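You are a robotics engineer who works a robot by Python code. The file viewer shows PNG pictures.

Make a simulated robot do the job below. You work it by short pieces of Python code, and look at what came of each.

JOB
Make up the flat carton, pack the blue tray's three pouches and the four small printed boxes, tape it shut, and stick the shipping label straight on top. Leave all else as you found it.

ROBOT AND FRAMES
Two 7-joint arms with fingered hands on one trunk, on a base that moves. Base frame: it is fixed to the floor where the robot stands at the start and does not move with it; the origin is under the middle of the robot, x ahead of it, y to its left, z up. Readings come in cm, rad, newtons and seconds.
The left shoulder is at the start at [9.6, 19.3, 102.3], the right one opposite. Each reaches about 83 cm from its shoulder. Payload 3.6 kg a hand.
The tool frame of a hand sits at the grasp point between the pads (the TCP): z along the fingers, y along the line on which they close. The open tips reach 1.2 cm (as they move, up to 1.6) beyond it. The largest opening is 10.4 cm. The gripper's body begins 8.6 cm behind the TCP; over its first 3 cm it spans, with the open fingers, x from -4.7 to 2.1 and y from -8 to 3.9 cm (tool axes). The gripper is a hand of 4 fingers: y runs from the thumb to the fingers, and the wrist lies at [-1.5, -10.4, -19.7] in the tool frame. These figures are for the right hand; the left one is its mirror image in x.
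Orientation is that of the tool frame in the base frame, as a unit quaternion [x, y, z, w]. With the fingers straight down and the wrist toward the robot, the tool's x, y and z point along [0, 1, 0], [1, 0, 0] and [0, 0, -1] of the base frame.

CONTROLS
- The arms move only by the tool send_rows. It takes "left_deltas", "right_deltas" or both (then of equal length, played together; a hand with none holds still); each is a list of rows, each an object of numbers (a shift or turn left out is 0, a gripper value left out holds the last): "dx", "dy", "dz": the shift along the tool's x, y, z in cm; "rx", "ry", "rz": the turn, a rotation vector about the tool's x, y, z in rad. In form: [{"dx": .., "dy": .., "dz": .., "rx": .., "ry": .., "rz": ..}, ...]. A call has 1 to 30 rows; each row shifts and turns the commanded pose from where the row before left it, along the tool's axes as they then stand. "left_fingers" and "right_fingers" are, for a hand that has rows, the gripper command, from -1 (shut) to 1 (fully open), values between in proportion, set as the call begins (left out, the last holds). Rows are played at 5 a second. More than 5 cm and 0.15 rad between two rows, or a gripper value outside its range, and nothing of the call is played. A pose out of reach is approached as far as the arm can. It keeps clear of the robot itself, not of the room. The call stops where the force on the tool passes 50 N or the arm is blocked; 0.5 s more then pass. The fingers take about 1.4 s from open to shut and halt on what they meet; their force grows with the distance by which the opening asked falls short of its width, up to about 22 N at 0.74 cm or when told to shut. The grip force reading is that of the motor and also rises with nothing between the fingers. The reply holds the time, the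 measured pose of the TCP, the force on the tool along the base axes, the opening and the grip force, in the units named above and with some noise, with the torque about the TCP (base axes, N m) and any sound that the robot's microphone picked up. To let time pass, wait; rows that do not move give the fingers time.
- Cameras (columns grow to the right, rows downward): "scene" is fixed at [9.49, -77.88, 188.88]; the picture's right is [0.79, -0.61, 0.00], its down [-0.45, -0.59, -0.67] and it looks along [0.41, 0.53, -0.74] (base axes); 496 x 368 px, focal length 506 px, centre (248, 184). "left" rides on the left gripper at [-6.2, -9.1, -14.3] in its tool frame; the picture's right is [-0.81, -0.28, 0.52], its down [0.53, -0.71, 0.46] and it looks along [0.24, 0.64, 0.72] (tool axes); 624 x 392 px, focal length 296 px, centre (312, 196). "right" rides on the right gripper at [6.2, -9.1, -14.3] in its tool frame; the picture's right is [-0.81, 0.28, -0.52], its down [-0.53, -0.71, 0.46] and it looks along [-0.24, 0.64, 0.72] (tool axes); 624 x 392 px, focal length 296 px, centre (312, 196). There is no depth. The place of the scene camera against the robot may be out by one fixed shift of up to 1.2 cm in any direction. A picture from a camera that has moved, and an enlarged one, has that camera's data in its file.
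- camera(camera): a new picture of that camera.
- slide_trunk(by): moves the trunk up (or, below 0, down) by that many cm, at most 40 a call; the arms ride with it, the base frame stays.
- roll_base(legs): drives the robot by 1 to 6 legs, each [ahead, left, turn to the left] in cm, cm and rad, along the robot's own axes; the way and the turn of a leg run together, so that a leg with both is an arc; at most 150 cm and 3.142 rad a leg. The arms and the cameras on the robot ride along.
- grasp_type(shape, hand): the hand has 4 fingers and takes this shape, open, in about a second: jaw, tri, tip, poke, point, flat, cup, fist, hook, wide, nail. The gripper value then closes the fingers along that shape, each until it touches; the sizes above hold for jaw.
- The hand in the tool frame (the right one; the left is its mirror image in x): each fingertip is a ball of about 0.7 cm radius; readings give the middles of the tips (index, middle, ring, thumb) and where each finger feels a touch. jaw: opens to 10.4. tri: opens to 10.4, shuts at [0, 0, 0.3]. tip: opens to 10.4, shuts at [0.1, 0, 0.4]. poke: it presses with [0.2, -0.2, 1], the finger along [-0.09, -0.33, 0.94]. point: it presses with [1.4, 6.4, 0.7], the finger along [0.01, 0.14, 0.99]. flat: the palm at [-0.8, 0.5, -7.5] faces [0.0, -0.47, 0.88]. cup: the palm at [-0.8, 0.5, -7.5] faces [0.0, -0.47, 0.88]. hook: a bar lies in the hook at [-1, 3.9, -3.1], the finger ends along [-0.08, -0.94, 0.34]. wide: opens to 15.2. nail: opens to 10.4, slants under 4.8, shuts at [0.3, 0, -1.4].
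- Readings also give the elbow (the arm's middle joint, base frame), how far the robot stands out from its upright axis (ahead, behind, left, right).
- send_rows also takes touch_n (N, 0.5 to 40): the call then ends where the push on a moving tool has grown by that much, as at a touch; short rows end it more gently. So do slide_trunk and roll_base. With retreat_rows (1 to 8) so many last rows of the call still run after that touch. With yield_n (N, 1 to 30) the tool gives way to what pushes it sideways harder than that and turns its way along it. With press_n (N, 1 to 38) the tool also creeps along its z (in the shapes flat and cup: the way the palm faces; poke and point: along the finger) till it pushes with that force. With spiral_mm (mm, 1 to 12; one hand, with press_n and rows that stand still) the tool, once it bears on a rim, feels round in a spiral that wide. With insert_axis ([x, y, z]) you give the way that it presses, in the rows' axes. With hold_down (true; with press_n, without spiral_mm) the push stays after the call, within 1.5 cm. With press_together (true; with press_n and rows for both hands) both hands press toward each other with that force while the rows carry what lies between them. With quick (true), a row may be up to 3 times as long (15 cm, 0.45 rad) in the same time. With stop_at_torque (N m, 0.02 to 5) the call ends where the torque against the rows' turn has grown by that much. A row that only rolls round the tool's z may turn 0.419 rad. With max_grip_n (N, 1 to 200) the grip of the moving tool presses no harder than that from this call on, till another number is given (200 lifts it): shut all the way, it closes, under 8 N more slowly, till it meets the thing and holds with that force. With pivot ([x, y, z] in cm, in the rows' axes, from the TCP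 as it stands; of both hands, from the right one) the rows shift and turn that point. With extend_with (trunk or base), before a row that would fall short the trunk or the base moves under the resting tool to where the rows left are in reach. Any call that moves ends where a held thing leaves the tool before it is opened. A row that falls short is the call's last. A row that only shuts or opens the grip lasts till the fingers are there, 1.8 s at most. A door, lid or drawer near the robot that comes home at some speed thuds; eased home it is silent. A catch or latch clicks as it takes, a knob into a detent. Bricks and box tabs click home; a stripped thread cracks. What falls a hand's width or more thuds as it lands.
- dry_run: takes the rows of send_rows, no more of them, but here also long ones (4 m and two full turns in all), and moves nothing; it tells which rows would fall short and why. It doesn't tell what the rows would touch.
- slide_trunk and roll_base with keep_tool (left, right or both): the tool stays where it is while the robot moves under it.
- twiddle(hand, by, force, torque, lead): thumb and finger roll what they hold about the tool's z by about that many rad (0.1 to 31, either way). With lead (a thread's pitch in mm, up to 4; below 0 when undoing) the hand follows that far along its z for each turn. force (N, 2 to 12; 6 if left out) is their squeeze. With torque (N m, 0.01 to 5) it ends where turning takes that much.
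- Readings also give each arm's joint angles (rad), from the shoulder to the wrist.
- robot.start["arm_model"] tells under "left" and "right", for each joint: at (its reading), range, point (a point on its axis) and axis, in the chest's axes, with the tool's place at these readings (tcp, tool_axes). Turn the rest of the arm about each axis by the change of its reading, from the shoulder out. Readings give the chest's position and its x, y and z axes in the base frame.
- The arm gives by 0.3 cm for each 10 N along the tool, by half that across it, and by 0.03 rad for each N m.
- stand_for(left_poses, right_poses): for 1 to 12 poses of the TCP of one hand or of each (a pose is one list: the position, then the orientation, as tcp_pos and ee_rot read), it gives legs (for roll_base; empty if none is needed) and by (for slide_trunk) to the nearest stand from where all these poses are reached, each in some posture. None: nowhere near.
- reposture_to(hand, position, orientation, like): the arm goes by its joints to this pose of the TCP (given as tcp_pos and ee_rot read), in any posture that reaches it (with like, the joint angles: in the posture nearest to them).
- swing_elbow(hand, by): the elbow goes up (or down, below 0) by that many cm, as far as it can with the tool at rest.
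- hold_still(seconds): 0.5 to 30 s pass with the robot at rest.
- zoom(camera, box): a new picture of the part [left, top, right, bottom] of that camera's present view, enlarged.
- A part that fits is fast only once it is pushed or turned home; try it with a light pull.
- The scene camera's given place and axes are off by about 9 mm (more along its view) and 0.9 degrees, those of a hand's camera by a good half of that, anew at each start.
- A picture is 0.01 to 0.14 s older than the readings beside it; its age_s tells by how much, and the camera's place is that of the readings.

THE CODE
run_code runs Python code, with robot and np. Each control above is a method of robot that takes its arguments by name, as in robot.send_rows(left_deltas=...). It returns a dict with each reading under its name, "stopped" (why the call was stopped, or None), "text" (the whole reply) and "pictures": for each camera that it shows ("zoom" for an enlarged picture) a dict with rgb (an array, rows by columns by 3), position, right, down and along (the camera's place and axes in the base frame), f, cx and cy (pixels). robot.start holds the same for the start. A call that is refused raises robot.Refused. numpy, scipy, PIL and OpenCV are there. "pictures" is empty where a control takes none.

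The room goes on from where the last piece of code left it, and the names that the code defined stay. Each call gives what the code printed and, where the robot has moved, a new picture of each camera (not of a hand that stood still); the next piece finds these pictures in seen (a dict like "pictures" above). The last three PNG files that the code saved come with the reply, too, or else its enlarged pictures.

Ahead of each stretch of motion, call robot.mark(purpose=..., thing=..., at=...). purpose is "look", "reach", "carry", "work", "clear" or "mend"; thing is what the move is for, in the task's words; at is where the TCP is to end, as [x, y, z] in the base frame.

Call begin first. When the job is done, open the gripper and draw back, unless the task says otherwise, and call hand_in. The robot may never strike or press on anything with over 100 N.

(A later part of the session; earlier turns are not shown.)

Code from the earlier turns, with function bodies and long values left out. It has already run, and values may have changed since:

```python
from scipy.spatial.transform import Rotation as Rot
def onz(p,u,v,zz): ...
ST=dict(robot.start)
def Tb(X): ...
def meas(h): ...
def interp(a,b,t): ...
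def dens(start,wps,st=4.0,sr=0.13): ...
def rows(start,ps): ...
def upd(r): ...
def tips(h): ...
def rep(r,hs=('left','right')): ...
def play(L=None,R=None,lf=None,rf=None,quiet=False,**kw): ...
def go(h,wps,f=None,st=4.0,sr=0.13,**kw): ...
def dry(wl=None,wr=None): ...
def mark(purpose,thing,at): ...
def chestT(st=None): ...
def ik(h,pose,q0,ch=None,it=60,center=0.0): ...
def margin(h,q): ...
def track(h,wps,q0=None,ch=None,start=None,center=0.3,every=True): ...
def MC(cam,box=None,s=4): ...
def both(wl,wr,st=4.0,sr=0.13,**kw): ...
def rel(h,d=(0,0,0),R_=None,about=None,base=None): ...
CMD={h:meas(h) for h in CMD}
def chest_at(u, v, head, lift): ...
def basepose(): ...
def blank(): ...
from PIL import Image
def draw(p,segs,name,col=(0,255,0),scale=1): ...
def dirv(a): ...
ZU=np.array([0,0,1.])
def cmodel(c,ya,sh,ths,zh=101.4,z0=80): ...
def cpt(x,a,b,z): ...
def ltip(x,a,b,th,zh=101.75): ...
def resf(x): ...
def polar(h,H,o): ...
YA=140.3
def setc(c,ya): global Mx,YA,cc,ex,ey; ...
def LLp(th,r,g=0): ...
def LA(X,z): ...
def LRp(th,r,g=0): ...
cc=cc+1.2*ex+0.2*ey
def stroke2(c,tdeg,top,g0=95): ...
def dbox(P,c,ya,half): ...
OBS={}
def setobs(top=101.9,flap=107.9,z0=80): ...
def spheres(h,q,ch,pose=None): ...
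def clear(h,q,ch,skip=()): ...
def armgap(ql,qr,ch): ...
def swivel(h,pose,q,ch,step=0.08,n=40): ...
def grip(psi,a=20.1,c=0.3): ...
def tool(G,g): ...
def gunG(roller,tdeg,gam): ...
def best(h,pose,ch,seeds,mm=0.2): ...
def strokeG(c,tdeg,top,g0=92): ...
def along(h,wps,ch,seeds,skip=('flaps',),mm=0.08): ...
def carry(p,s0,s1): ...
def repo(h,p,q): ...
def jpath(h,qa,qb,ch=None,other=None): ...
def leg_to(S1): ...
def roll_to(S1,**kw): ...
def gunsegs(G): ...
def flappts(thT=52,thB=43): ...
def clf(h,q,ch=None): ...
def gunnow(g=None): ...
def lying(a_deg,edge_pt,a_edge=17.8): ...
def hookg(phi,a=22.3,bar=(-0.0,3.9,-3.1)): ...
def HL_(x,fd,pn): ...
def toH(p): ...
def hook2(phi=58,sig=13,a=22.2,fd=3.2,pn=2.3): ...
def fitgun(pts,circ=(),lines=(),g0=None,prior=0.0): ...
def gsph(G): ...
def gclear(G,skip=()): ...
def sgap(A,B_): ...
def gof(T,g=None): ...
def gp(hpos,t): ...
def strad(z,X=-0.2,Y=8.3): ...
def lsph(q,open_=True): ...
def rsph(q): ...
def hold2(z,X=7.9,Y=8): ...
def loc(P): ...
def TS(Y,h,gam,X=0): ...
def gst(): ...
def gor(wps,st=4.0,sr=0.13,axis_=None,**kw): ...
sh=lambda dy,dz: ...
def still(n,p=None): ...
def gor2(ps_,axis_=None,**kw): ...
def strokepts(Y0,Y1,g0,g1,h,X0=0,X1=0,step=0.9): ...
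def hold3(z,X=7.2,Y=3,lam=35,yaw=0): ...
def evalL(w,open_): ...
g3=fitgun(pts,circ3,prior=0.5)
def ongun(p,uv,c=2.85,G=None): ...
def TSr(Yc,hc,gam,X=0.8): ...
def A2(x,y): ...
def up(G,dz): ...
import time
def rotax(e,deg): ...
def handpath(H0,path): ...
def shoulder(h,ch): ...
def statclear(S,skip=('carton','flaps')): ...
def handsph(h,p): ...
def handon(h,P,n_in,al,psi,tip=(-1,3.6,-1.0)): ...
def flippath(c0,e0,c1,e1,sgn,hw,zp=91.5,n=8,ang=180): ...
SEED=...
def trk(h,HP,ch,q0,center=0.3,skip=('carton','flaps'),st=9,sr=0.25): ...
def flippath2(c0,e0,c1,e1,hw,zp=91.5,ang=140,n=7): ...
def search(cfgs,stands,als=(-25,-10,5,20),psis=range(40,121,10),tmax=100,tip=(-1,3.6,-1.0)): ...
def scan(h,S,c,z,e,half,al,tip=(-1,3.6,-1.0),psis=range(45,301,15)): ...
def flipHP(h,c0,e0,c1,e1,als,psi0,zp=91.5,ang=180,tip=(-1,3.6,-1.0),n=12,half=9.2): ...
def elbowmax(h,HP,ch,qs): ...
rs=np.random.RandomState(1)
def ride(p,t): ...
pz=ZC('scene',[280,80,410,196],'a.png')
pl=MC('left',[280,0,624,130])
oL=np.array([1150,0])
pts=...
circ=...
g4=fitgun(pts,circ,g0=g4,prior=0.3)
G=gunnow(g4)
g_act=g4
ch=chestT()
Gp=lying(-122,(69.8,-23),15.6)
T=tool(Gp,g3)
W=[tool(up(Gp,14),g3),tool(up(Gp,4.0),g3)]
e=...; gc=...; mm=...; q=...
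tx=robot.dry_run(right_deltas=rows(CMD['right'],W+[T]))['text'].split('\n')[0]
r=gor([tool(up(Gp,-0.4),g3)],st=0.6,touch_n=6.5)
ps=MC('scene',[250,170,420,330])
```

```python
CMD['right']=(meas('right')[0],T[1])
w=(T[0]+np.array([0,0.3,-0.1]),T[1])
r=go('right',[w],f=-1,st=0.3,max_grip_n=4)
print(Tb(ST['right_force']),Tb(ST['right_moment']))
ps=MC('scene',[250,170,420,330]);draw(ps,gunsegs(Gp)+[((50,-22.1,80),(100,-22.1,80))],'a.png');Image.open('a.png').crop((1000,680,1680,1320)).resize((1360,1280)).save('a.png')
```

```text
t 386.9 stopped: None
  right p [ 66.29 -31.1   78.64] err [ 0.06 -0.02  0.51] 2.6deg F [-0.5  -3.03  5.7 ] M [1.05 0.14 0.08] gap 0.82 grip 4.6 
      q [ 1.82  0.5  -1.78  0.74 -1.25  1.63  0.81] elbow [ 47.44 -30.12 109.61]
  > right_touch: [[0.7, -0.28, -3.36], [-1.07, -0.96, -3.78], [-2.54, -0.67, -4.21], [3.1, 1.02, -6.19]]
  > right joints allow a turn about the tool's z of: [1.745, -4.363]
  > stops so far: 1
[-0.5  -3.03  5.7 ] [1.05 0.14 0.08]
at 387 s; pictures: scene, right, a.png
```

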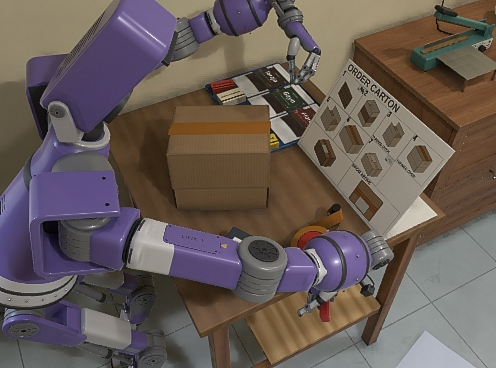

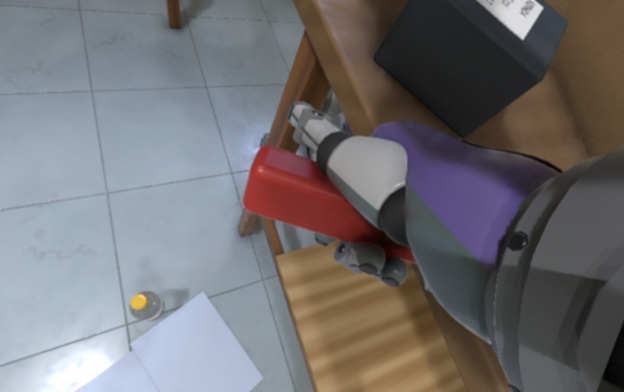

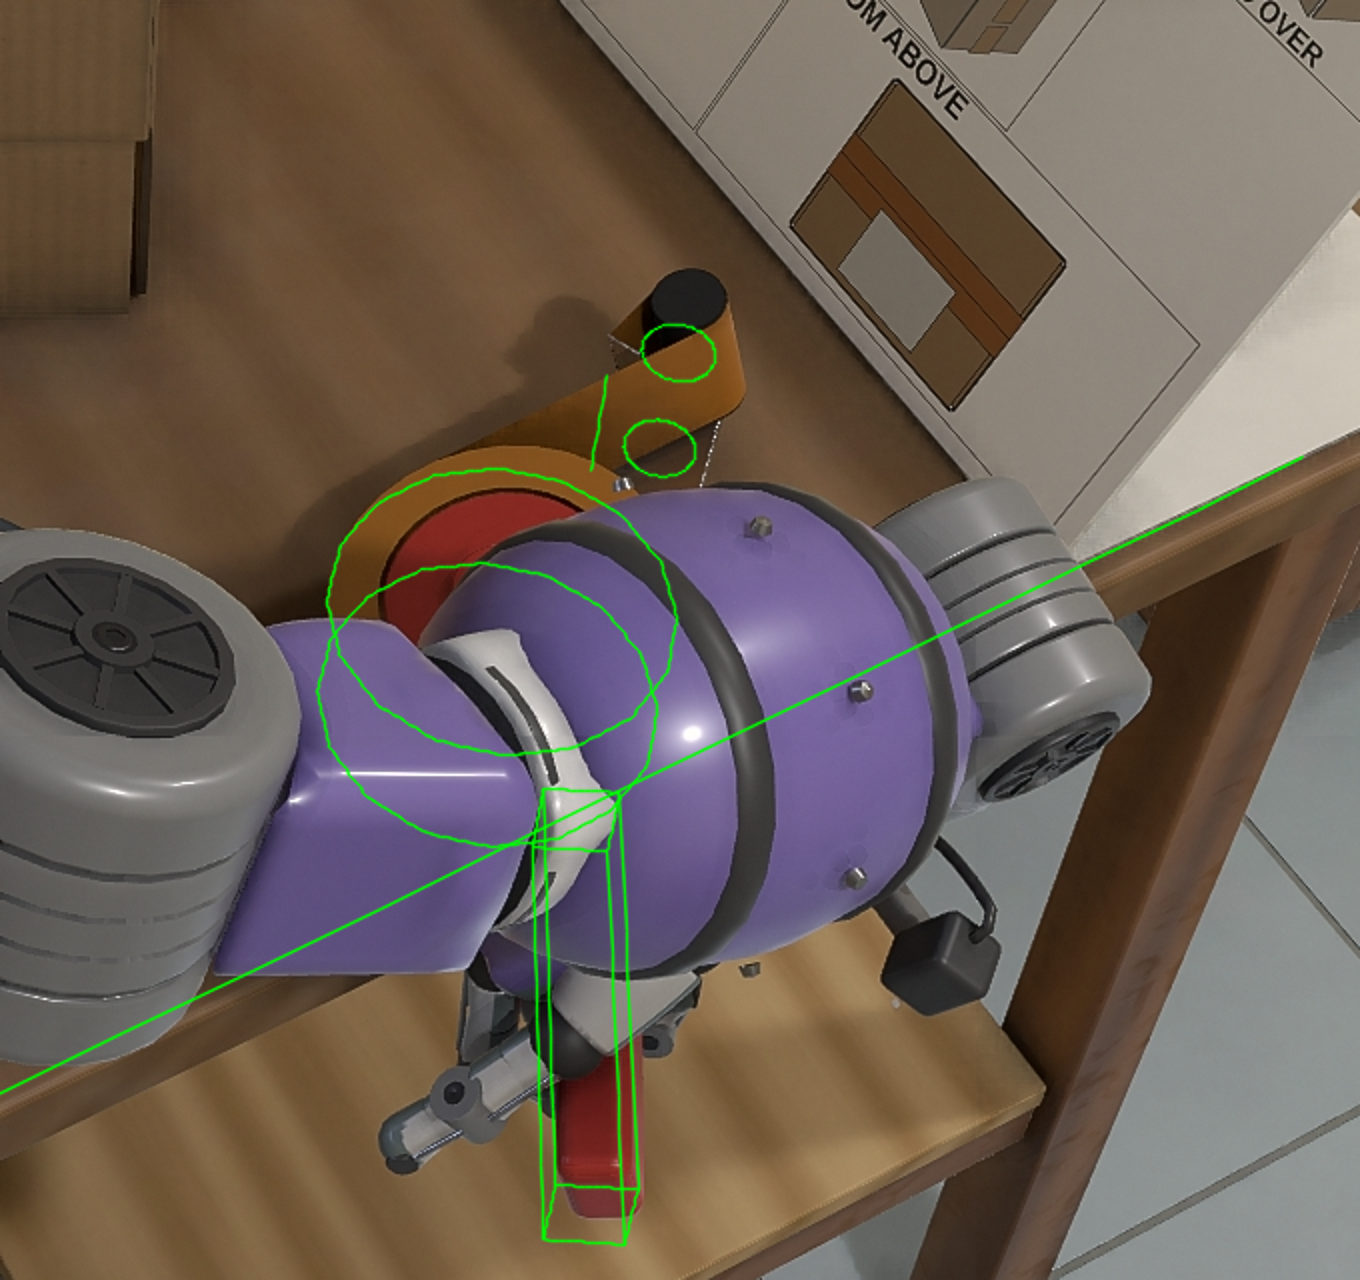

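```python
mark('clear','tape gun',T[0]+10*Gp[1][:,0])
w=rel('right',(0,0,0.5))
r=play(R=[interp(CMD['right'],w,0.5),w,w,w,w],rf=0.0,max_grip_n=200)
print([(Gp[1].T@(np.array(t)-Gp[0])).round(1) for t in tips('right')],np.array(ST['right_fingertips']))
ps=MC('scene',[250,170,420,330]);draw(ps,gunsegs(Gp),'a.png');Image.open('a.png').crop((1000,680,1680,1320)).resize((1360,1280)).save('a.png')
```

```text
t 388.4 stopped: None
  right p [ 66.32 -31.03  78.7 ] err [0.09 0.05 0.07] 0.5deg F [-0.28  0.46 -0.3 ] M [ 0.17 -0.35  0.06] gap 2.28 grip 10.0 
      q [ 1.83  0.51 -1.79  0.79 -1.28  1.61  0.86] elbow [ 47.44 -30.28 109.71]
  > left_mean force: [0.27, 0.34, -0.38]
  > right_mean force: [0.25, -0.69, -0.05]
  > right_touch: [[0.84, 1.48, -2.91], [-0.84, 1.28, -3.09], [-2.53, 1.14, -3.43], [3.23, 0.75, -6.02]]
  > right joints allow a turn about the tool's z of: [1.745, -4.363]
  > stops so far: 1
[array([24. ,  4.5,  1.9]), array([22.5,  4. ,  2. ]), array([20.8,  2.8,  1.5]), array([27.2,  8.9,  0.2])] [[ 0.65  1.69 -2.59]
 [-0.96  1.48 -2.8 ]
 [-2.69  0.52 -3.4 ]
 [ 4.95  4.97 -4.25]]
at 388 s; pictures: scene, right, a.png
```

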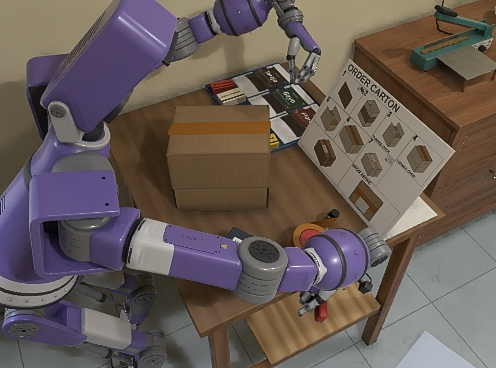

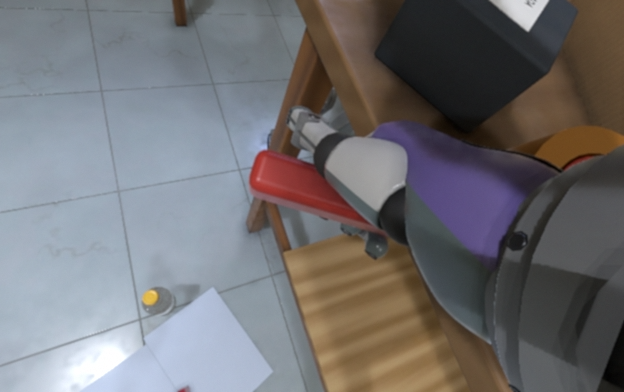

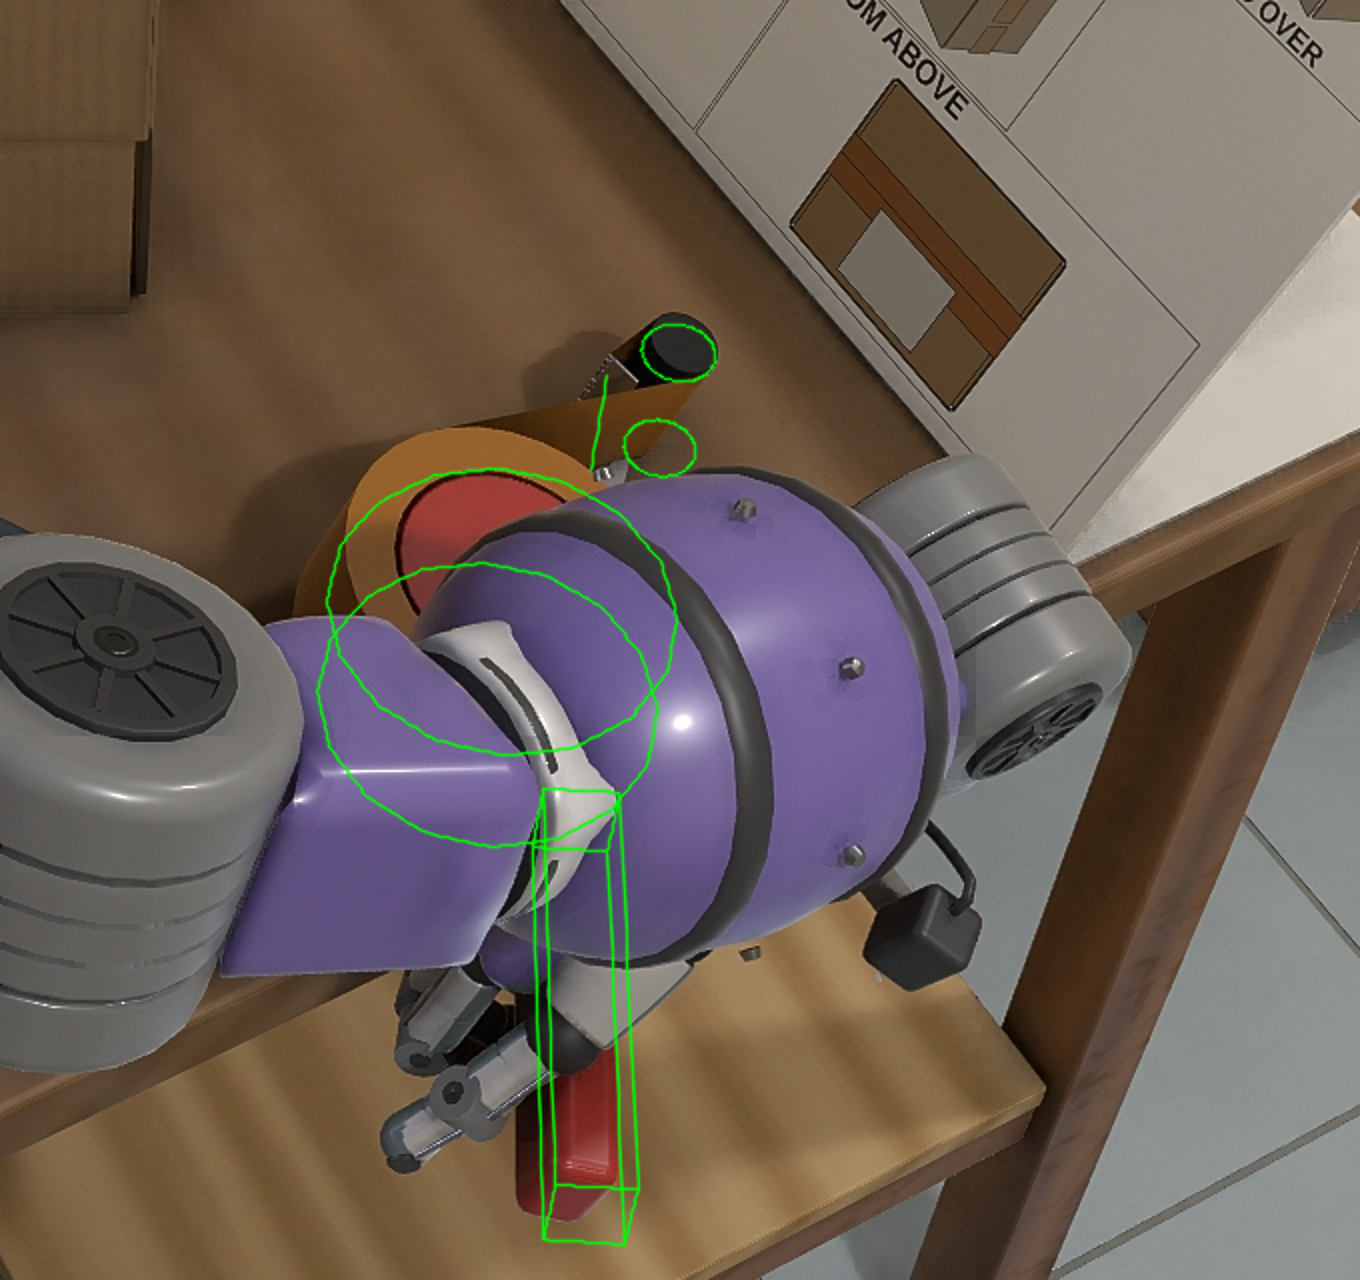

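```python
w=CMD['right']
r=play(R=[w]*4,rf=1.0)
print([(Gp[1].T@(np.array(t)-Gp[0])).round(1) for t in tips('right')],np.array(ST['right_fingertips']))
ps=MC('scene',[250,170,420,330]);draw(ps,gunsegs(Gp),'a.png');Image.open('a.png').crop((1000,680,1680,1320)).resize((1360,1280)).save('a.png')
```

```text
t 389.9 stopped: None
  right p [ 66.27 -31.04  78.74] err [0.04 0.04 0.11] 0.2deg F [-0.07 -0.21  0.  ] M [-0.02  0.02 -0.02] gap 4.0 grip 0.2 
      q [ 1.83  0.5  -1.8   0.78 -1.28  1.62  0.86] elbow [ 47.27 -30.41 110.  ]
  > left_mean force: [0.27, -0.02, 0.09]
  > right_mean force: [-0.18, 0.0, -0.21]
  > right joints allow a turn about the tool's z of: [1.745, -4.363]
  > stops so far: 1
[array([24.1,  6.1,  3. ]), array([22.3,  5.8,  4.2]), array([20.8,  5. ,  3.8]), array([27.2,  8.9,  0.1])] [[ 0.84  3.41 -1.69]
 [-1.17  3.69 -1.  ]
 [-2.76  3.06 -1.55]
 [ 4.95  4.97 -4.25]]
at 390 s; pictures: scene, right, a.png
```

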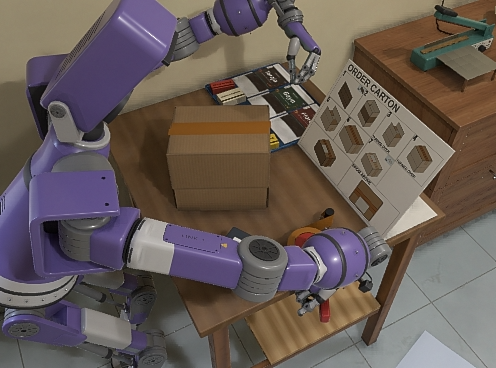

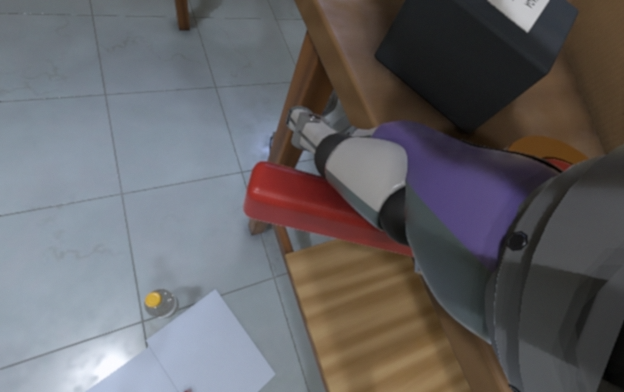

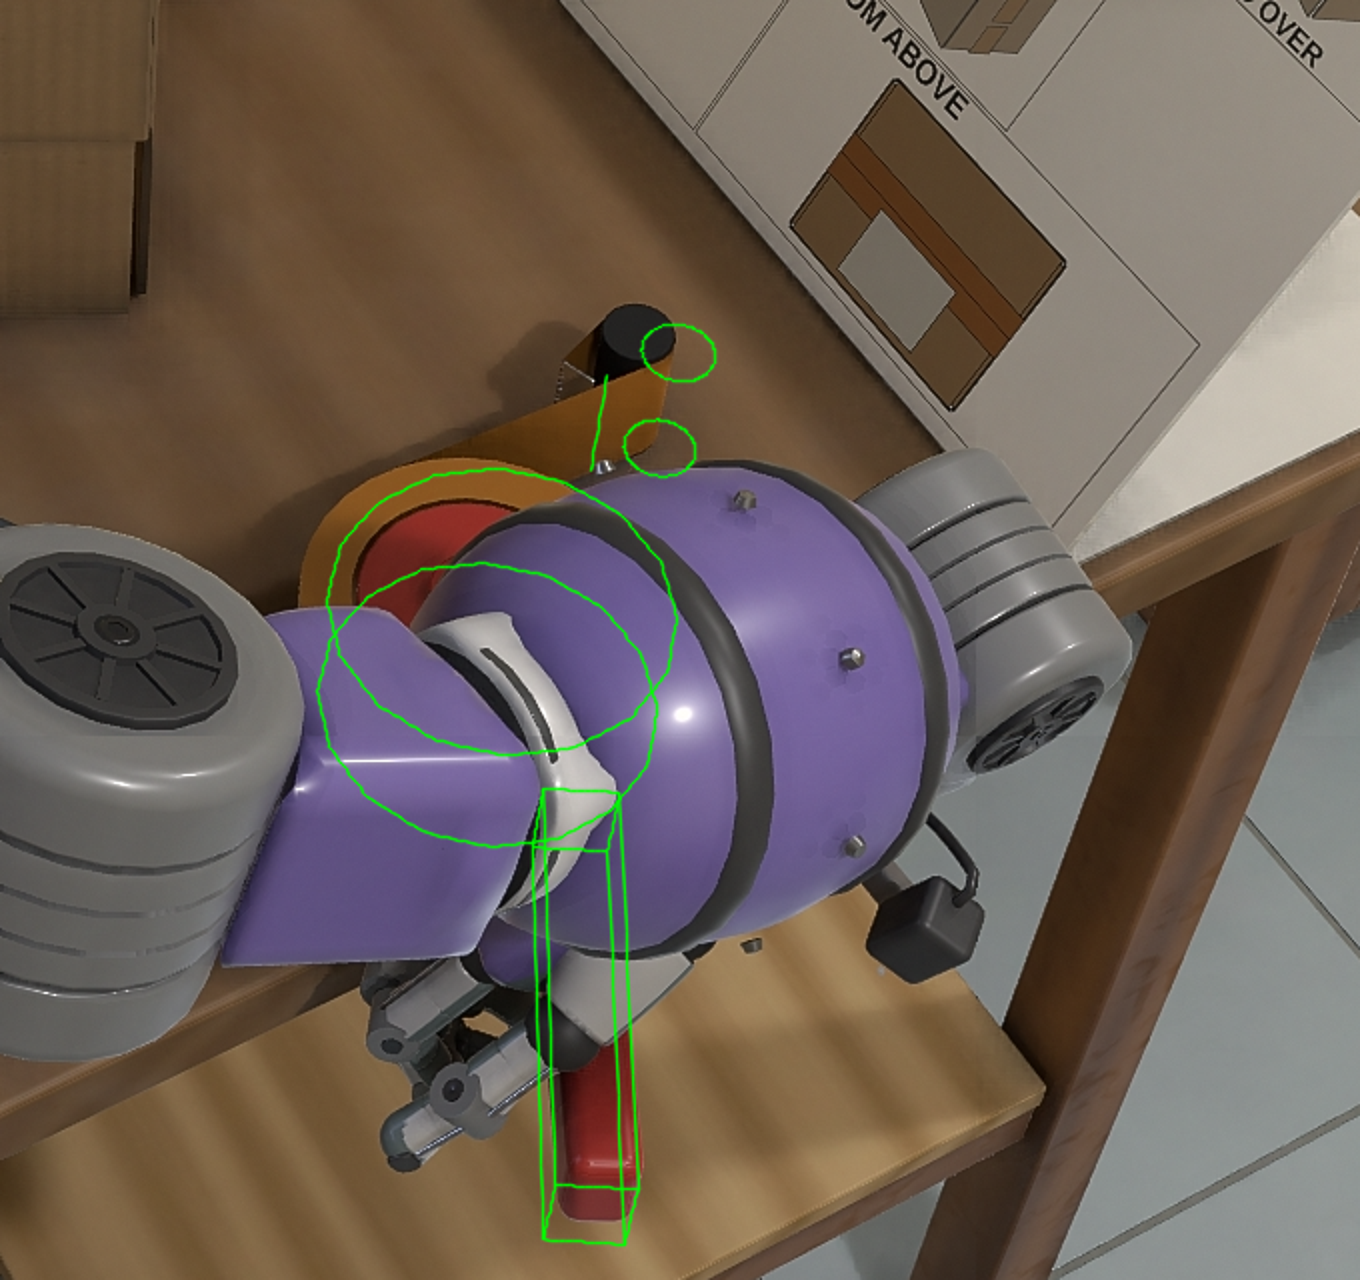

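```python
GP_HAND=meas('right')
ps=MC('scene',[150,90,300,220]);Image.fromarray(ps['rgb']).crop((600,380,1120,880)).resize((1300,1250),Image.LANCZOS).save('a.png')
K=[onz(ps,550+x,250+y,101.85) for x,y in [(118,368),(531,362),(527,171),(151,176)]]
c_=np.mean(K,0);yl=(K[0]-K[1])+(K[3]-K[2]);xl=(K[3]-K[0])+(K[2]-K[1])
print(c_,np.degrees(np.arctan2(yl[1],yl[0])),np.degrees(np.arctan2(xl[1],xl[0]))+90,np.linalg.norm(yl)/2,np.linalg.norm(xl)/2)
setc(c_[:2],np.degrees(np.arctan2(yl[1],yl[0])));setobs(101.9,None)
OBS['gun']=((Gp[0]+Gp[1]@np.array([14,5.5,0]))[:2].tolist()+[83],-122,(16,6.2,3.2))
draw(ps,cmodel(cc,YA,-2,[None]*4,101.65),'a.png');Image.open('a.png').crop((600,380,1120,880)).resize((1300,1250),Image.LANCZOS).save('a.png')
```

```text
[ 62.11  15.45 101.85] 152.7041909937272 150.96498981200176 25.242393023266654 18.353732744409548
at 390 s; pictures: a.png
```

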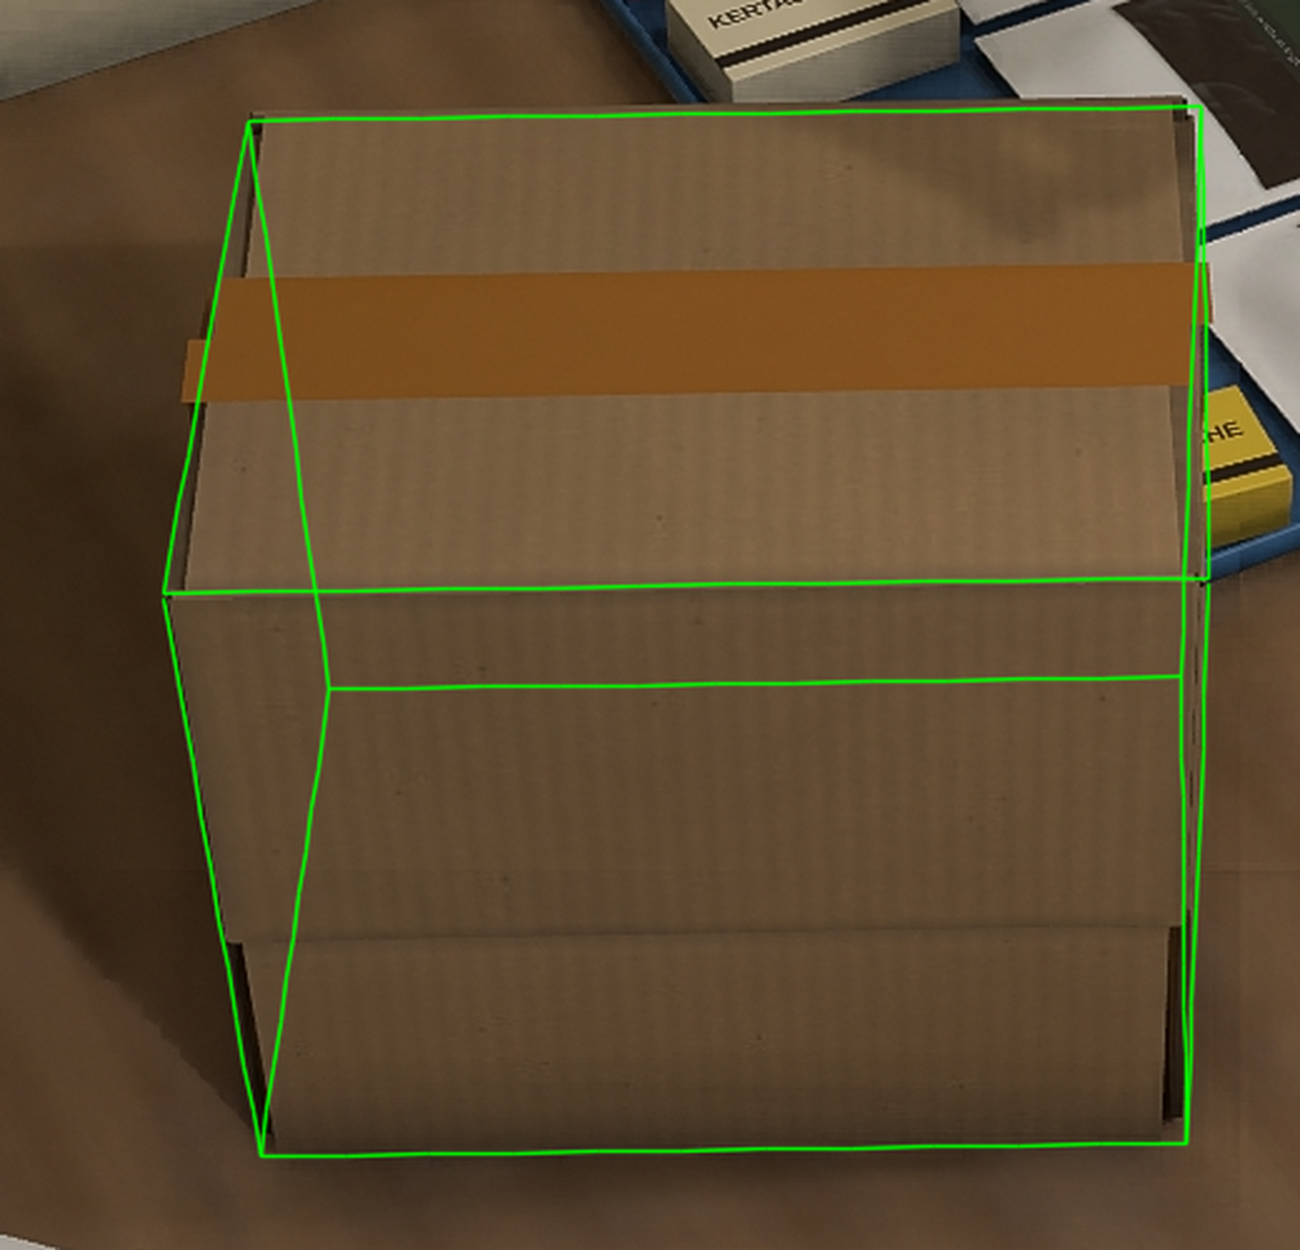

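```python
c0=cc[:2].copy();E0=YA-90;TIPJ=(-0.25,0.7,0.4);SB=tuple(basepose())
def optflip(ch,c1,e1,h,ang=180,zp=91.5,N=40,x0=None):
    x0=x0 if x0 is not None else (np.array([5,15,20,25,72.]) if h=='left' else np.array([2,25,22,-10,76.]));b=None
    for it in range(N):
        x=x0 if it==0 else b[1]+rs.randn(5)*np.array([4,4,4,5,4])*(1 if it<N*0.6 else 0.5)
        x=np.r_[np.clip(x[:4],-12,32),x[4]]
        HP=flipHP(h,c0,E0,c1,e1,x[:4],x[4],n=8,tip=TIPJ,ang=ang,zp=zp);tr=trk(h,HP,ch,SEED[h][1 if h=='left' else 0],st=14,sr=0.45)
        sc=-1 if tr is None else min(tr[0],.35)+.07*min(tr[1][0],3.5)+(0.05*min(54-elbowmax(h,HP,ch,tr[2]),0) if h=='left' else 0)
        if b is None or sc>b[0]:b=(sc,x,tr,HP)
    return b
t0=time.time();BEST={}
for lf in(15,21):
  ch=chest_at(*SB,lf)
  for c1,e1 in[((58,17),78),((56,18),78),((58,19),85)]:
    r2={h:optflip(ch,c1,e1,h) for h in('left','right')};BEST[(lf,c1,e1)]=r2
    print(lf,c1,e1,[(h[0],round(float(b[0]),2),b[1].round(0).tolist(),b[2] and b[2][:2],b[2] and round(float(elbowmax(h,b[3],ch,b[2][2])),1)) for h,b in r2.items()])
print(time.time()-t0)
```

```text
15 (58, 17) 78 [('l', 0.33, [5.0, 15.0, 20.0, 25.0, 72.0], (0.23, (2.6, 'table', 10)), 55.6), ('r', 0.2, [1.0, 30.0, 26.0, -4.0, 72.0], (0.1, (1.4, 'gun', 13)), 15.9)]
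15 (56, 18) 78 [('l', 0.29, [7.0, 10.0, 23.0, 32.0, 67.0], (0.25, (2.1, 'tray', 10)), 56.1), ('r', 0.2, [-2.0, 32.0, 31.0, -12.0, 78.0], (0.07, (1.8, 'printer', 12)), 16.7)]
15 (58, 19) 85 [('l', 0.31, [7.0, 12.0, 32.0, 32.0, 68.0], (0.27, (2.3, 'table', 10)), 56.4), ('r', 0.23, [1.0, 31.0, 8.0, 11.0, 68.0], (0.13, (1.4, 'printer', 12)), 15.6)]
21 (58, 17) 78 [('l', 0.4, [-4.0, 19.0, 17.0, 32.0, 74.0], (0.29, (2.0, 'table', 13)), 54.7), ('r', 0.34, [1.0, 31.0, 32.0, -4.0, 67.0], (0.25, (1.3, 'table', 10)), 14.1)]
21 (56, 18) 78 [('l', 0.37, [-1.0, 10.0, 19.0, 32.0, 74.0], (0.29, (2.1, 'table', 13)), 55.4), ('r', 0.26, [-9.0, 32.0, 28.0, -7.0, 74.0], (0.14, (1.7, 'table', 10)), 15.8)]
21 (58, 19) 85 [('l', 0.38, [-1.0, 7.0, 32.0, 30.0, 73.0], (0.32, (2.2, 'table', 10)), 55.8), ('r', 0.36, [2.0, 32.0, 22.0, 7.0, 68.0], (0.26, (1.4, 'printer', 12)), 13.9)]
61.18381381034851
at 390 s; pictures: none, as the robot has not moved
```

```python
ZP=91.8;c1=(57,18);e1=82
def flipfull(h,als,psi0,ang=165,n=12):
    HP=flipHP(h,c0,E0,c1,e1,als,psi0,n=n,tip=TIPJ,ang=ang,zp=ZP)
    l=HP[-1];a=np.radians(ang);hi=101.9-ZP
    HP.append((l[0]+dirv(e1-90)*(12.95+12.95*np.cos(a)+hi*np.sin(a))-ZU*(12.95*np.sin(a)-hi*np.cos(a)-hi),l[1]));return HP
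FL=flipfull('left',(0,15,22,28),78);FR=flipfull('right',(1,30,26,2),74)
ch2=chest_at(*SB,21)
for h,HP,s_ in(('left',FL,SEED['left'][1]),('right',FR,SEED['right'][0])):
    tr=trk(h,HP,ch2,s_);print(h,tr[:2],round(elbowmax(h,HP,ch2,tr[2]),1),tr[2][0].round(1),tr[2][-1].round(1))
out=lambda h,p,d,dz=0,e=None:(p[0]+(1 if h=='left' else -1)*d*dirv(e or E0)+dz*ZU,p[1])
a_,b_=Gp[1][:,0],Gp[1][:,1]
WRr=[rel('right',3*a_+0.7*b_),rel('right',5.2*a_+2.3*b_+1.0*ZU),rel('right',5*a_+2.8*b_+8*ZU)]
Lhi=interp(CMD['left'],out('left',FL[0],4,12),0.6)
q=track('left',[Lhi],every=False);print(q.round(2),clear('left',q,chestT()),elbowmax('left',0,chestT(),[q]))
WLl=[interp(CMD['left'],Lhi,0.2),interp(CMD['left'],Lhi,0.45),Lhi]
tx=dry(WLl,WRr)['text']
if 'fall short' not in tx:
    mark('clear','tape gun',WRr[-1][0])
    r=both(WLl,WRr,st=2.5)
    r=upd(robot.slide_trunk(by=6));rep(r)
    for h in('left','right'):CMD[h]=meas(h)
    ps=MC('scene',[250,170,420,330]);Image.fromarray(ps['rgb']).crop((1000,680,1680,1320)).save('a.png')
```

```text
left (0.26, (2.9, 'table', 13)) 55.7 [ 0.5  0.5  0.2  1.1  2.2 -1.6 -0.3] [ 0.4  0.9 -0.2  1.3  2.4 -1.7  2.3]
right (0.28, (1.1, 'gun', 13)) 14.7 [ 0.3  0.5 -0.9  1.9  0.9  0.4  0.7] [ 1.3  0.5 -1.3  1.4  2.3 -1.3  2.6]
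[ 1.07  0.86 -0.08  1.42  2.17 -1.49  0.1 ] (10.0, 'carton', 3) 51.17483879279618
every row is in reach
left fingertips at the last pose, as now bent (base frame): [[75.8, 8.6, 107.8], [76.3, 9.0, 106.3], [77.2, 9.3, 104.9], [75.7, 9.3, 107.2]]
right fingertips at the last pose, as now bent (base frame): [[52.1, -41.0, 87.7], [53.4, -39.8, 86.6], [55.2, -39.2, 87.0], [47.9, -41.5, 90.6]]
t 392.1 stopped: None
  left p [ 73.54  21.45 107.17] err [ 0.25 -0.37 -0.29] 0.4deg F [ 0.45 -0.84 -0.1 ] M [ 0.   -0.01 -0.04] gap 0.01 grip 14.1 
      q [ 1.27  1.14 -0.65  1.42  2.58 -1.25 -0.15] elbow [ 48.57  49.89 107.97]
  right p [ 61.34 -33.73  86.72] err [0.13 0.11 0.09] 0.2deg F [-0.92  0.05 -1.1 ] M [-0.02  0.01  0.  ] gap 4.0 grip 0.0 
      q [ 1.99  0.81 -1.77  1.25 -1.28  1.71  1.03] elbow [ 41.69 -37.4  114.54]
  > left joints allow a turn about the tool's z of: [1.222, -2.269]
  > right joints allow a turn about the tool's z of: [1.745, -4.363]
  > stops so far: 1
t 393.4 stopped: None
  left p [ 73.38  21.74 113.26] err [ 0.09 -0.07  5.8 ] 0.4deg F [-0.56 -0.3   0.6 ] M [ 0.03 -0.    0.02] gap 0.01 grip 15.1 
      q [ 1.02  0.81 -0.12  1.32  2.13 -1.51  0.06] elbow [ 49.08  44.59 108.19]
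  right p [ 61.11 -33.79  92.58] err [-0.1   0.05  5.95] 0.2deg F [ 1.07 -0.33  0.5 ] M [ 0.03 -0.    0.02] gap 4.0 grip 0.0 
      q [ 1.71  0.74 -1.49  1.11 -1.45  1.82  0.99] elbow [ 40.52 -35.49 118.04]
  > stops so far: 1
at 393 s; pictures: scene, right, left, a.png
```

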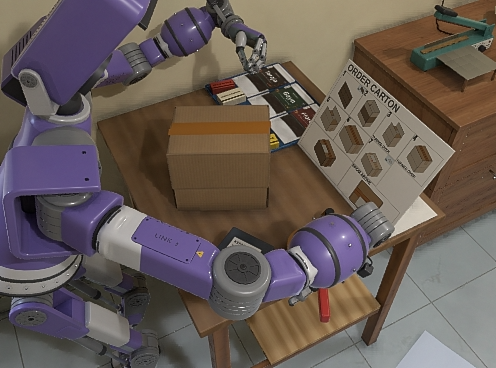

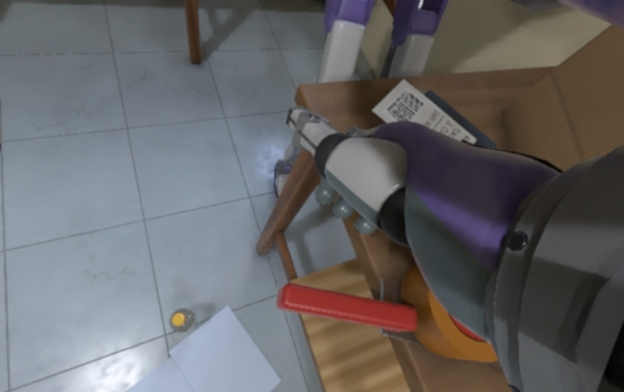

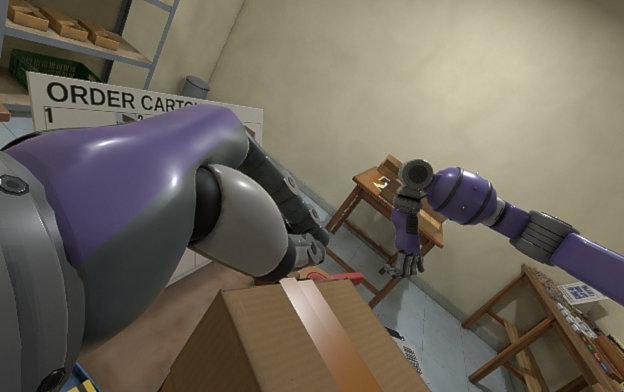

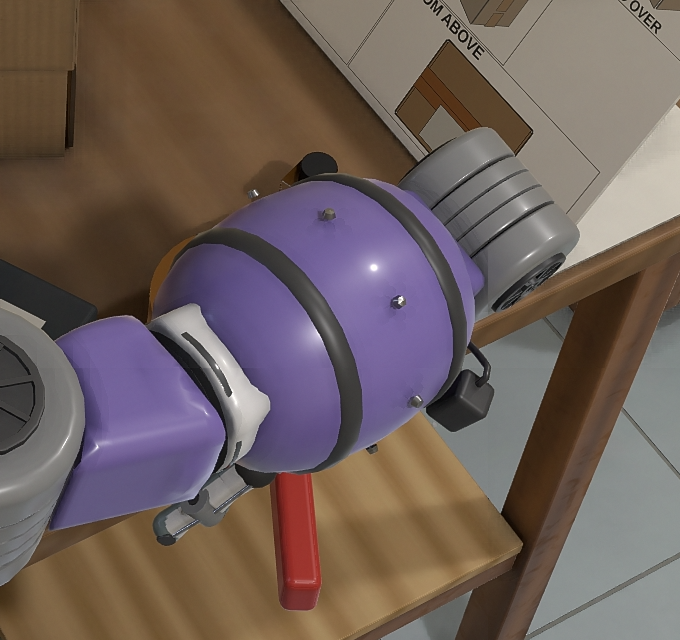

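```python
def sim(h,W,q=None,a=None,ch=None,skip=(),st=6,sr=0.2,show=True):
    ch=ch or chestT();q=np.array(ST[h+'_joint angles']) if q is None else q;a=a or CMD[h]
    for w in W:
        mm=9;cl=(99,);em=0;ee=0
        for p in dens(a,[w],st,sr):
            q,e,pts_=ik(h,p,q,ch,it=25,center=0.3);mm=min(mm,margin(h,q));cl=min(cl,clear(h,q,ch,skip));ee=max(ee,e)
            if h=='left':em=max(em,elbowmax(h,0,ch,[q]))
        a=w
        if show:print(' ',h[0],q.round(1),'e%.2f m%.2f'%(ee,mm),cl,'elb',pts_[3].round(0),'%.0f'%em if em else '')
    return q
AR=[interp(rel('right',(0,0,8)),out('right',FR[0],6,9),0.5),out('right',FR[0],3.5,6),out('right',FR[0],1.2,0.3)]
AL=[interp(CMD['left'],out('left',FL[0],3.5,8),0.6),out('left',FL[0],3,6),out('left',FL[0],1.2,0.3)]
q=sim('right',AR);sim('right',FR,q,AR[-1],skip=('carton',))
q=sim('left',AL);sim('left',FL,q,AL[-1],skip=('carton',))
print(robot.dry_run(right_deltas=rows(CMD['right'],AR+FR))['text'].split('\n')[0]);print(robot.dry_run(left_deltas=rows(CMD['left'],AL+FL))['text'].split('\n')[0]);blank()
```

```text
r [ 1.5  1.  -1.5  1.3 -0.3  1.4  1.8] e0.00 m0.19 (13.8, 'gun', 12) elb [ 34. -39. 116.] 
  r [ 0.1  0.6 -0.7  2.1  0.8  0.2  0.8] e0.00 m0.39 (2.8, 'label', 10) elb [ 13. -25.  97.] 
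  r [ 0.2  0.5 -0.8  1.9  0.8  0.4  0.8] e0.00 m0.51 (1.5, 'printer', 11) elb [ 17. -25.  96.] 
  r [ 0.3  0.5 -0.9  1.9  0.8  0.4  0.8] e0.00 m0.66 (1.8, 'printer', 12) elb [ 17. -24.  95.] 
  r [ 0.2  0.5 -0.8  1.9  0.8  0.3  0.8] e0.00 m0.57 (2.8, 'printer', 10) elb [ 16. -23.  95.] 
  r [ 0.2  0.5 -0.7  2.1  1.  -0.1  0.8] e0.00 m0.41 (3.1, 'printer', 10) elb [ 16. -24.  95.] 
  r [ 0.3  0.5 -0.6  2.2  1.1 -0.3  1. ] e0.00 m0.36 (4.9, 'label', 10) elb [ 18. -26.  96.] 
  r [ 0.4  0.6 -0.7  2.1  1.5 -0.4  1.1] e0.00 m0.38 (6.5, 'label', 10) elb [ 22. -29.  97.] 
  r [ 0.5  0.5 -0.6  2.   1.8 -0.7  1. ] e0.00 m0.46 (5.7, 'label', 10) elb [ 23. -27.  96.] 
  r [ 0.5  0.5 -0.6  2.   1.7 -0.8  1.3] e0.00 m0.52 (5.6, 'printer', 12) elb [ 23. -26.  96.] 
  r [ 0.5  0.5 -0.6  2.   1.7 -0.8  1.6] e0.00 m0.51 (5.6, 'printer', 12) elb [ 23. -26.  96.] 
  r [ 0.5  0.5 -0.6  2.   1.7 -0.9  1.8] e0.00 m0.51 (5.8, 'printer', 12) elb [ 24. -27.  96.] 
  r [ 0.5  0.5 -0.6  2.   1.7 -1.   2.1] e0.00 m0.51 (6.2, 'printer', 12) elb [ 25. -27.  97.] 
  r [ 0.7  0.6 -0.7  2.   1.7 -1.   2.4] e0.00 m0.51 (7.1, 'printer', 12) elb [ 28. -29.  99.] 
  r [ 0.9  0.6 -0.9  1.9  1.9 -1.   2.6] e0.00 m0.44 (7.9, 'printer', 12) elb [ 31. -31. 102.] 
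  r [ 1.1  0.7 -1.1  1.8  2.1 -1.1  2.7] e0.00 m0.35 (7.8, 'printer', 12) elb [ 35. -32. 105.] 
  r [ 1.2  0.6 -1.3  1.6  2.3 -1.2  2.7] e0.00 m0.32 (6.3, 'printer', 12) elb [ 39. -31. 107.] 
  r [ 1.2  0.6 -1.3  1.6  2.3 -1.2  2.6] e0.00 m0.37 (4.2, 'printer', 12) elb [ 39. -30. 106.] 
  r [ 1.2  0.5 -1.2  1.3  2.2 -1.3  2.5] e0.00 m0.46 (1.1, 'gun', 13) elb [ 40. -28. 104.] 
  l [ 0.7  0.7  0.2  1.3  2.1 -1.6 -0.1] e0.00 m0.43 (8.9, 'wall', 10) elb [ 43.  43. 102.] 52
  l [ 0.6  0.6  0.3  1.1  2.2 -1.7 -0.2] e0.00 m0.33 (7.0, 'wall', 10) elb [40. 41. 99.] 51
  l [ 0.6  0.5  0.2  0.9  2.1 -1.7 -0.4] e0.00 m0.30 (3.8, 'table', 10) elb [41. 40. 98.] 48
  l [ 0.6  0.5  0.2  1.   2.1 -1.7 -0.4] e0.00 m0.32 (3.5, 'table', 10) elb [40. 39. 97.] 48
  l [ 0.5  0.5  0.3  1.1  2.1 -1.7 -0.3] e0.00 m0.36 (5.7, 'table', 10) elb [39. 40. 97.] 49
  l [ 0.4  0.6  0.3  1.3  2.1 -1.6  0. ] e0.00 m0.41 (8.3, 'table', 10) elb [37. 42. 98.] 52
  l [ 0.4  0.7  0.2  1.4  2.1 -1.5  0.3] e0.00 m0.46 (8.5, 'wall', 8) elb [ 37.  45. 100.] 53
  l [ 0.4  0.8  0.2  1.5  2.1 -1.5  0.6] e0.00 m0.47 (7.6, 'wall', 8) elb [ 37.  47. 102.] 54
  l [ 0.4  0.8  0.1  1.5  2.1 -1.6  0.8] e0.00 m0.45 (6.8, 'wall', 7) elb [ 37.  48. 103.] 54
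  l [ 0.3  0.9  0.1  1.5  2.2 -1.6  1. ] e0.00 m0.44 (6.1, 'wall', 7) elb [ 36.  49. 104.] 54
  l [ 0.3  0.9  0.1  1.5  2.2 -1.6  1.2] e0.00 m0.42 (5.5, 'wall', 7) elb [ 36.  50. 105.] 55
  l [ 0.2  1.   0.1  1.6  2.2 -1.6  1.4] e0.00 m0.40 (5.0, 'wall', 7) elb [ 35.  51. 106.] 55
  l [ 0.2  1.   0.1  1.6  2.3 -1.6  1.6] e0.00 m0.38 (4.5, 'wall', 7) elb [ 34.  52. 106.] 55
  l [ 0.1  1.   0.2  1.6  2.3 -1.6  1.8] e0.00 m0.37 (4.1, 'wall', 7) elb [ 33.  52. 107.] 55
  l [ 0.1  1.   0.1  1.6  2.4 -1.7  2. ] e0.00 m0.35 (4.0, 'wall', 7) elb [ 33.  52. 107.] 55
  l [ 0.1  1.   0.   1.5  2.5 -1.7  2.2] e0.00 m0.33 (4.0, 'wall', 7) elb [ 34.  52. 107.] 55
  l [ 0.2  1.  -0.1  1.5  2.5 -1.7  2.4] e0.00 m0.32 (4.0, 'wall', 7) elb [ 34.  52. 107.] 55
  l [ 0.2  1.  -0.1  1.4  2.5 -1.7  2.3] e0.00 m0.30 (4.5, 'wall', 7) elb [ 35.  51. 106.] 54
  l [ 0.4  0.9 -0.3  1.2  2.4 -1.8  2.3] e0.00 m0.23 (2.9, 'table', 13) elb [ 38.  48. 104.] 51
every row is in reach
every row is in reach
at 393 s; pictures: scene, x.png
```

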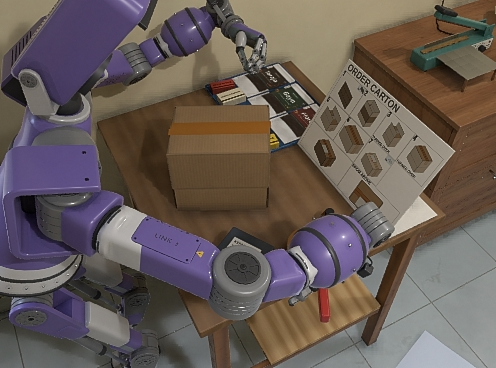

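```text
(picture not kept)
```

```python
FR=flipfull('right',(1,30,26,2),79)
AR=[interp(rel('right',(0,0,8)),out('right',FR[0],6,10),0.5),out('right',FR[0],3.5,6),out('right',FR[0],1.2,0.3)]
mark('reach','carton, to turn it over',FR[0][0])
r=upd(robot.grasp_type(shape='jaw',hand='right'))
r=both(AL,AR,st=3.6,sr=0.12,rf=-1,max_grip_n=15)
print([loc(t) for t in tips('left')],[loc(t) for t in tips('right')])
ps=MC('scene',[100,90,330,300]);Image.fromarray(ps['rgb']).crop((400,300,1320,1200)).save('a.png')
```

```text
t 401.2 stopped: None
  left p [66.65 25.99 92.37] err [-0.08 -0.02  0.17] 0.5deg F [ 0.2   0.03 -0.2 ] M [-0.02  0.02 -0.01] gap 0.01 grip 15.2 
      q [ 0.57  0.59  0.09  0.96  2.26 -1.64 -0.43] elbow [40.85 41.29 98.8 ]
  right p [56.3   5.59 92.46] err [0.11 0.03 0.25] 0.2deg F [-0.5   1.13  0.9 ] M [-0.01  0.02  0.  ] gap 2.07 grip 14.8 
      q [ 0.1   0.4  -0.64  1.94  0.28  0.21  1.28] elbow [ 13.57 -21.05  94.61]
  > left joints allow a turn about the tool's z of: [0.524, -2.269]
  > right joints allow a turn about the tool's z of: [2.793, -6.283]
  > stops so far: 1
[array([11.06,  0.48, 93.  ]), array([11.09,  0.51, 91.25]), array([11.44, -0.09, 89.75]), array([11.24,  1.1 , 92.21])] [array([-10.64,  -3.47,  93.81]), array([-11.24,   0.62,  91.37]), array([-11.4 ,  -2.36,  90.17]), array([-11.9 ,  -0.63,  92.98])]
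at 404 s; pictures: scene, right, left, a.png
```

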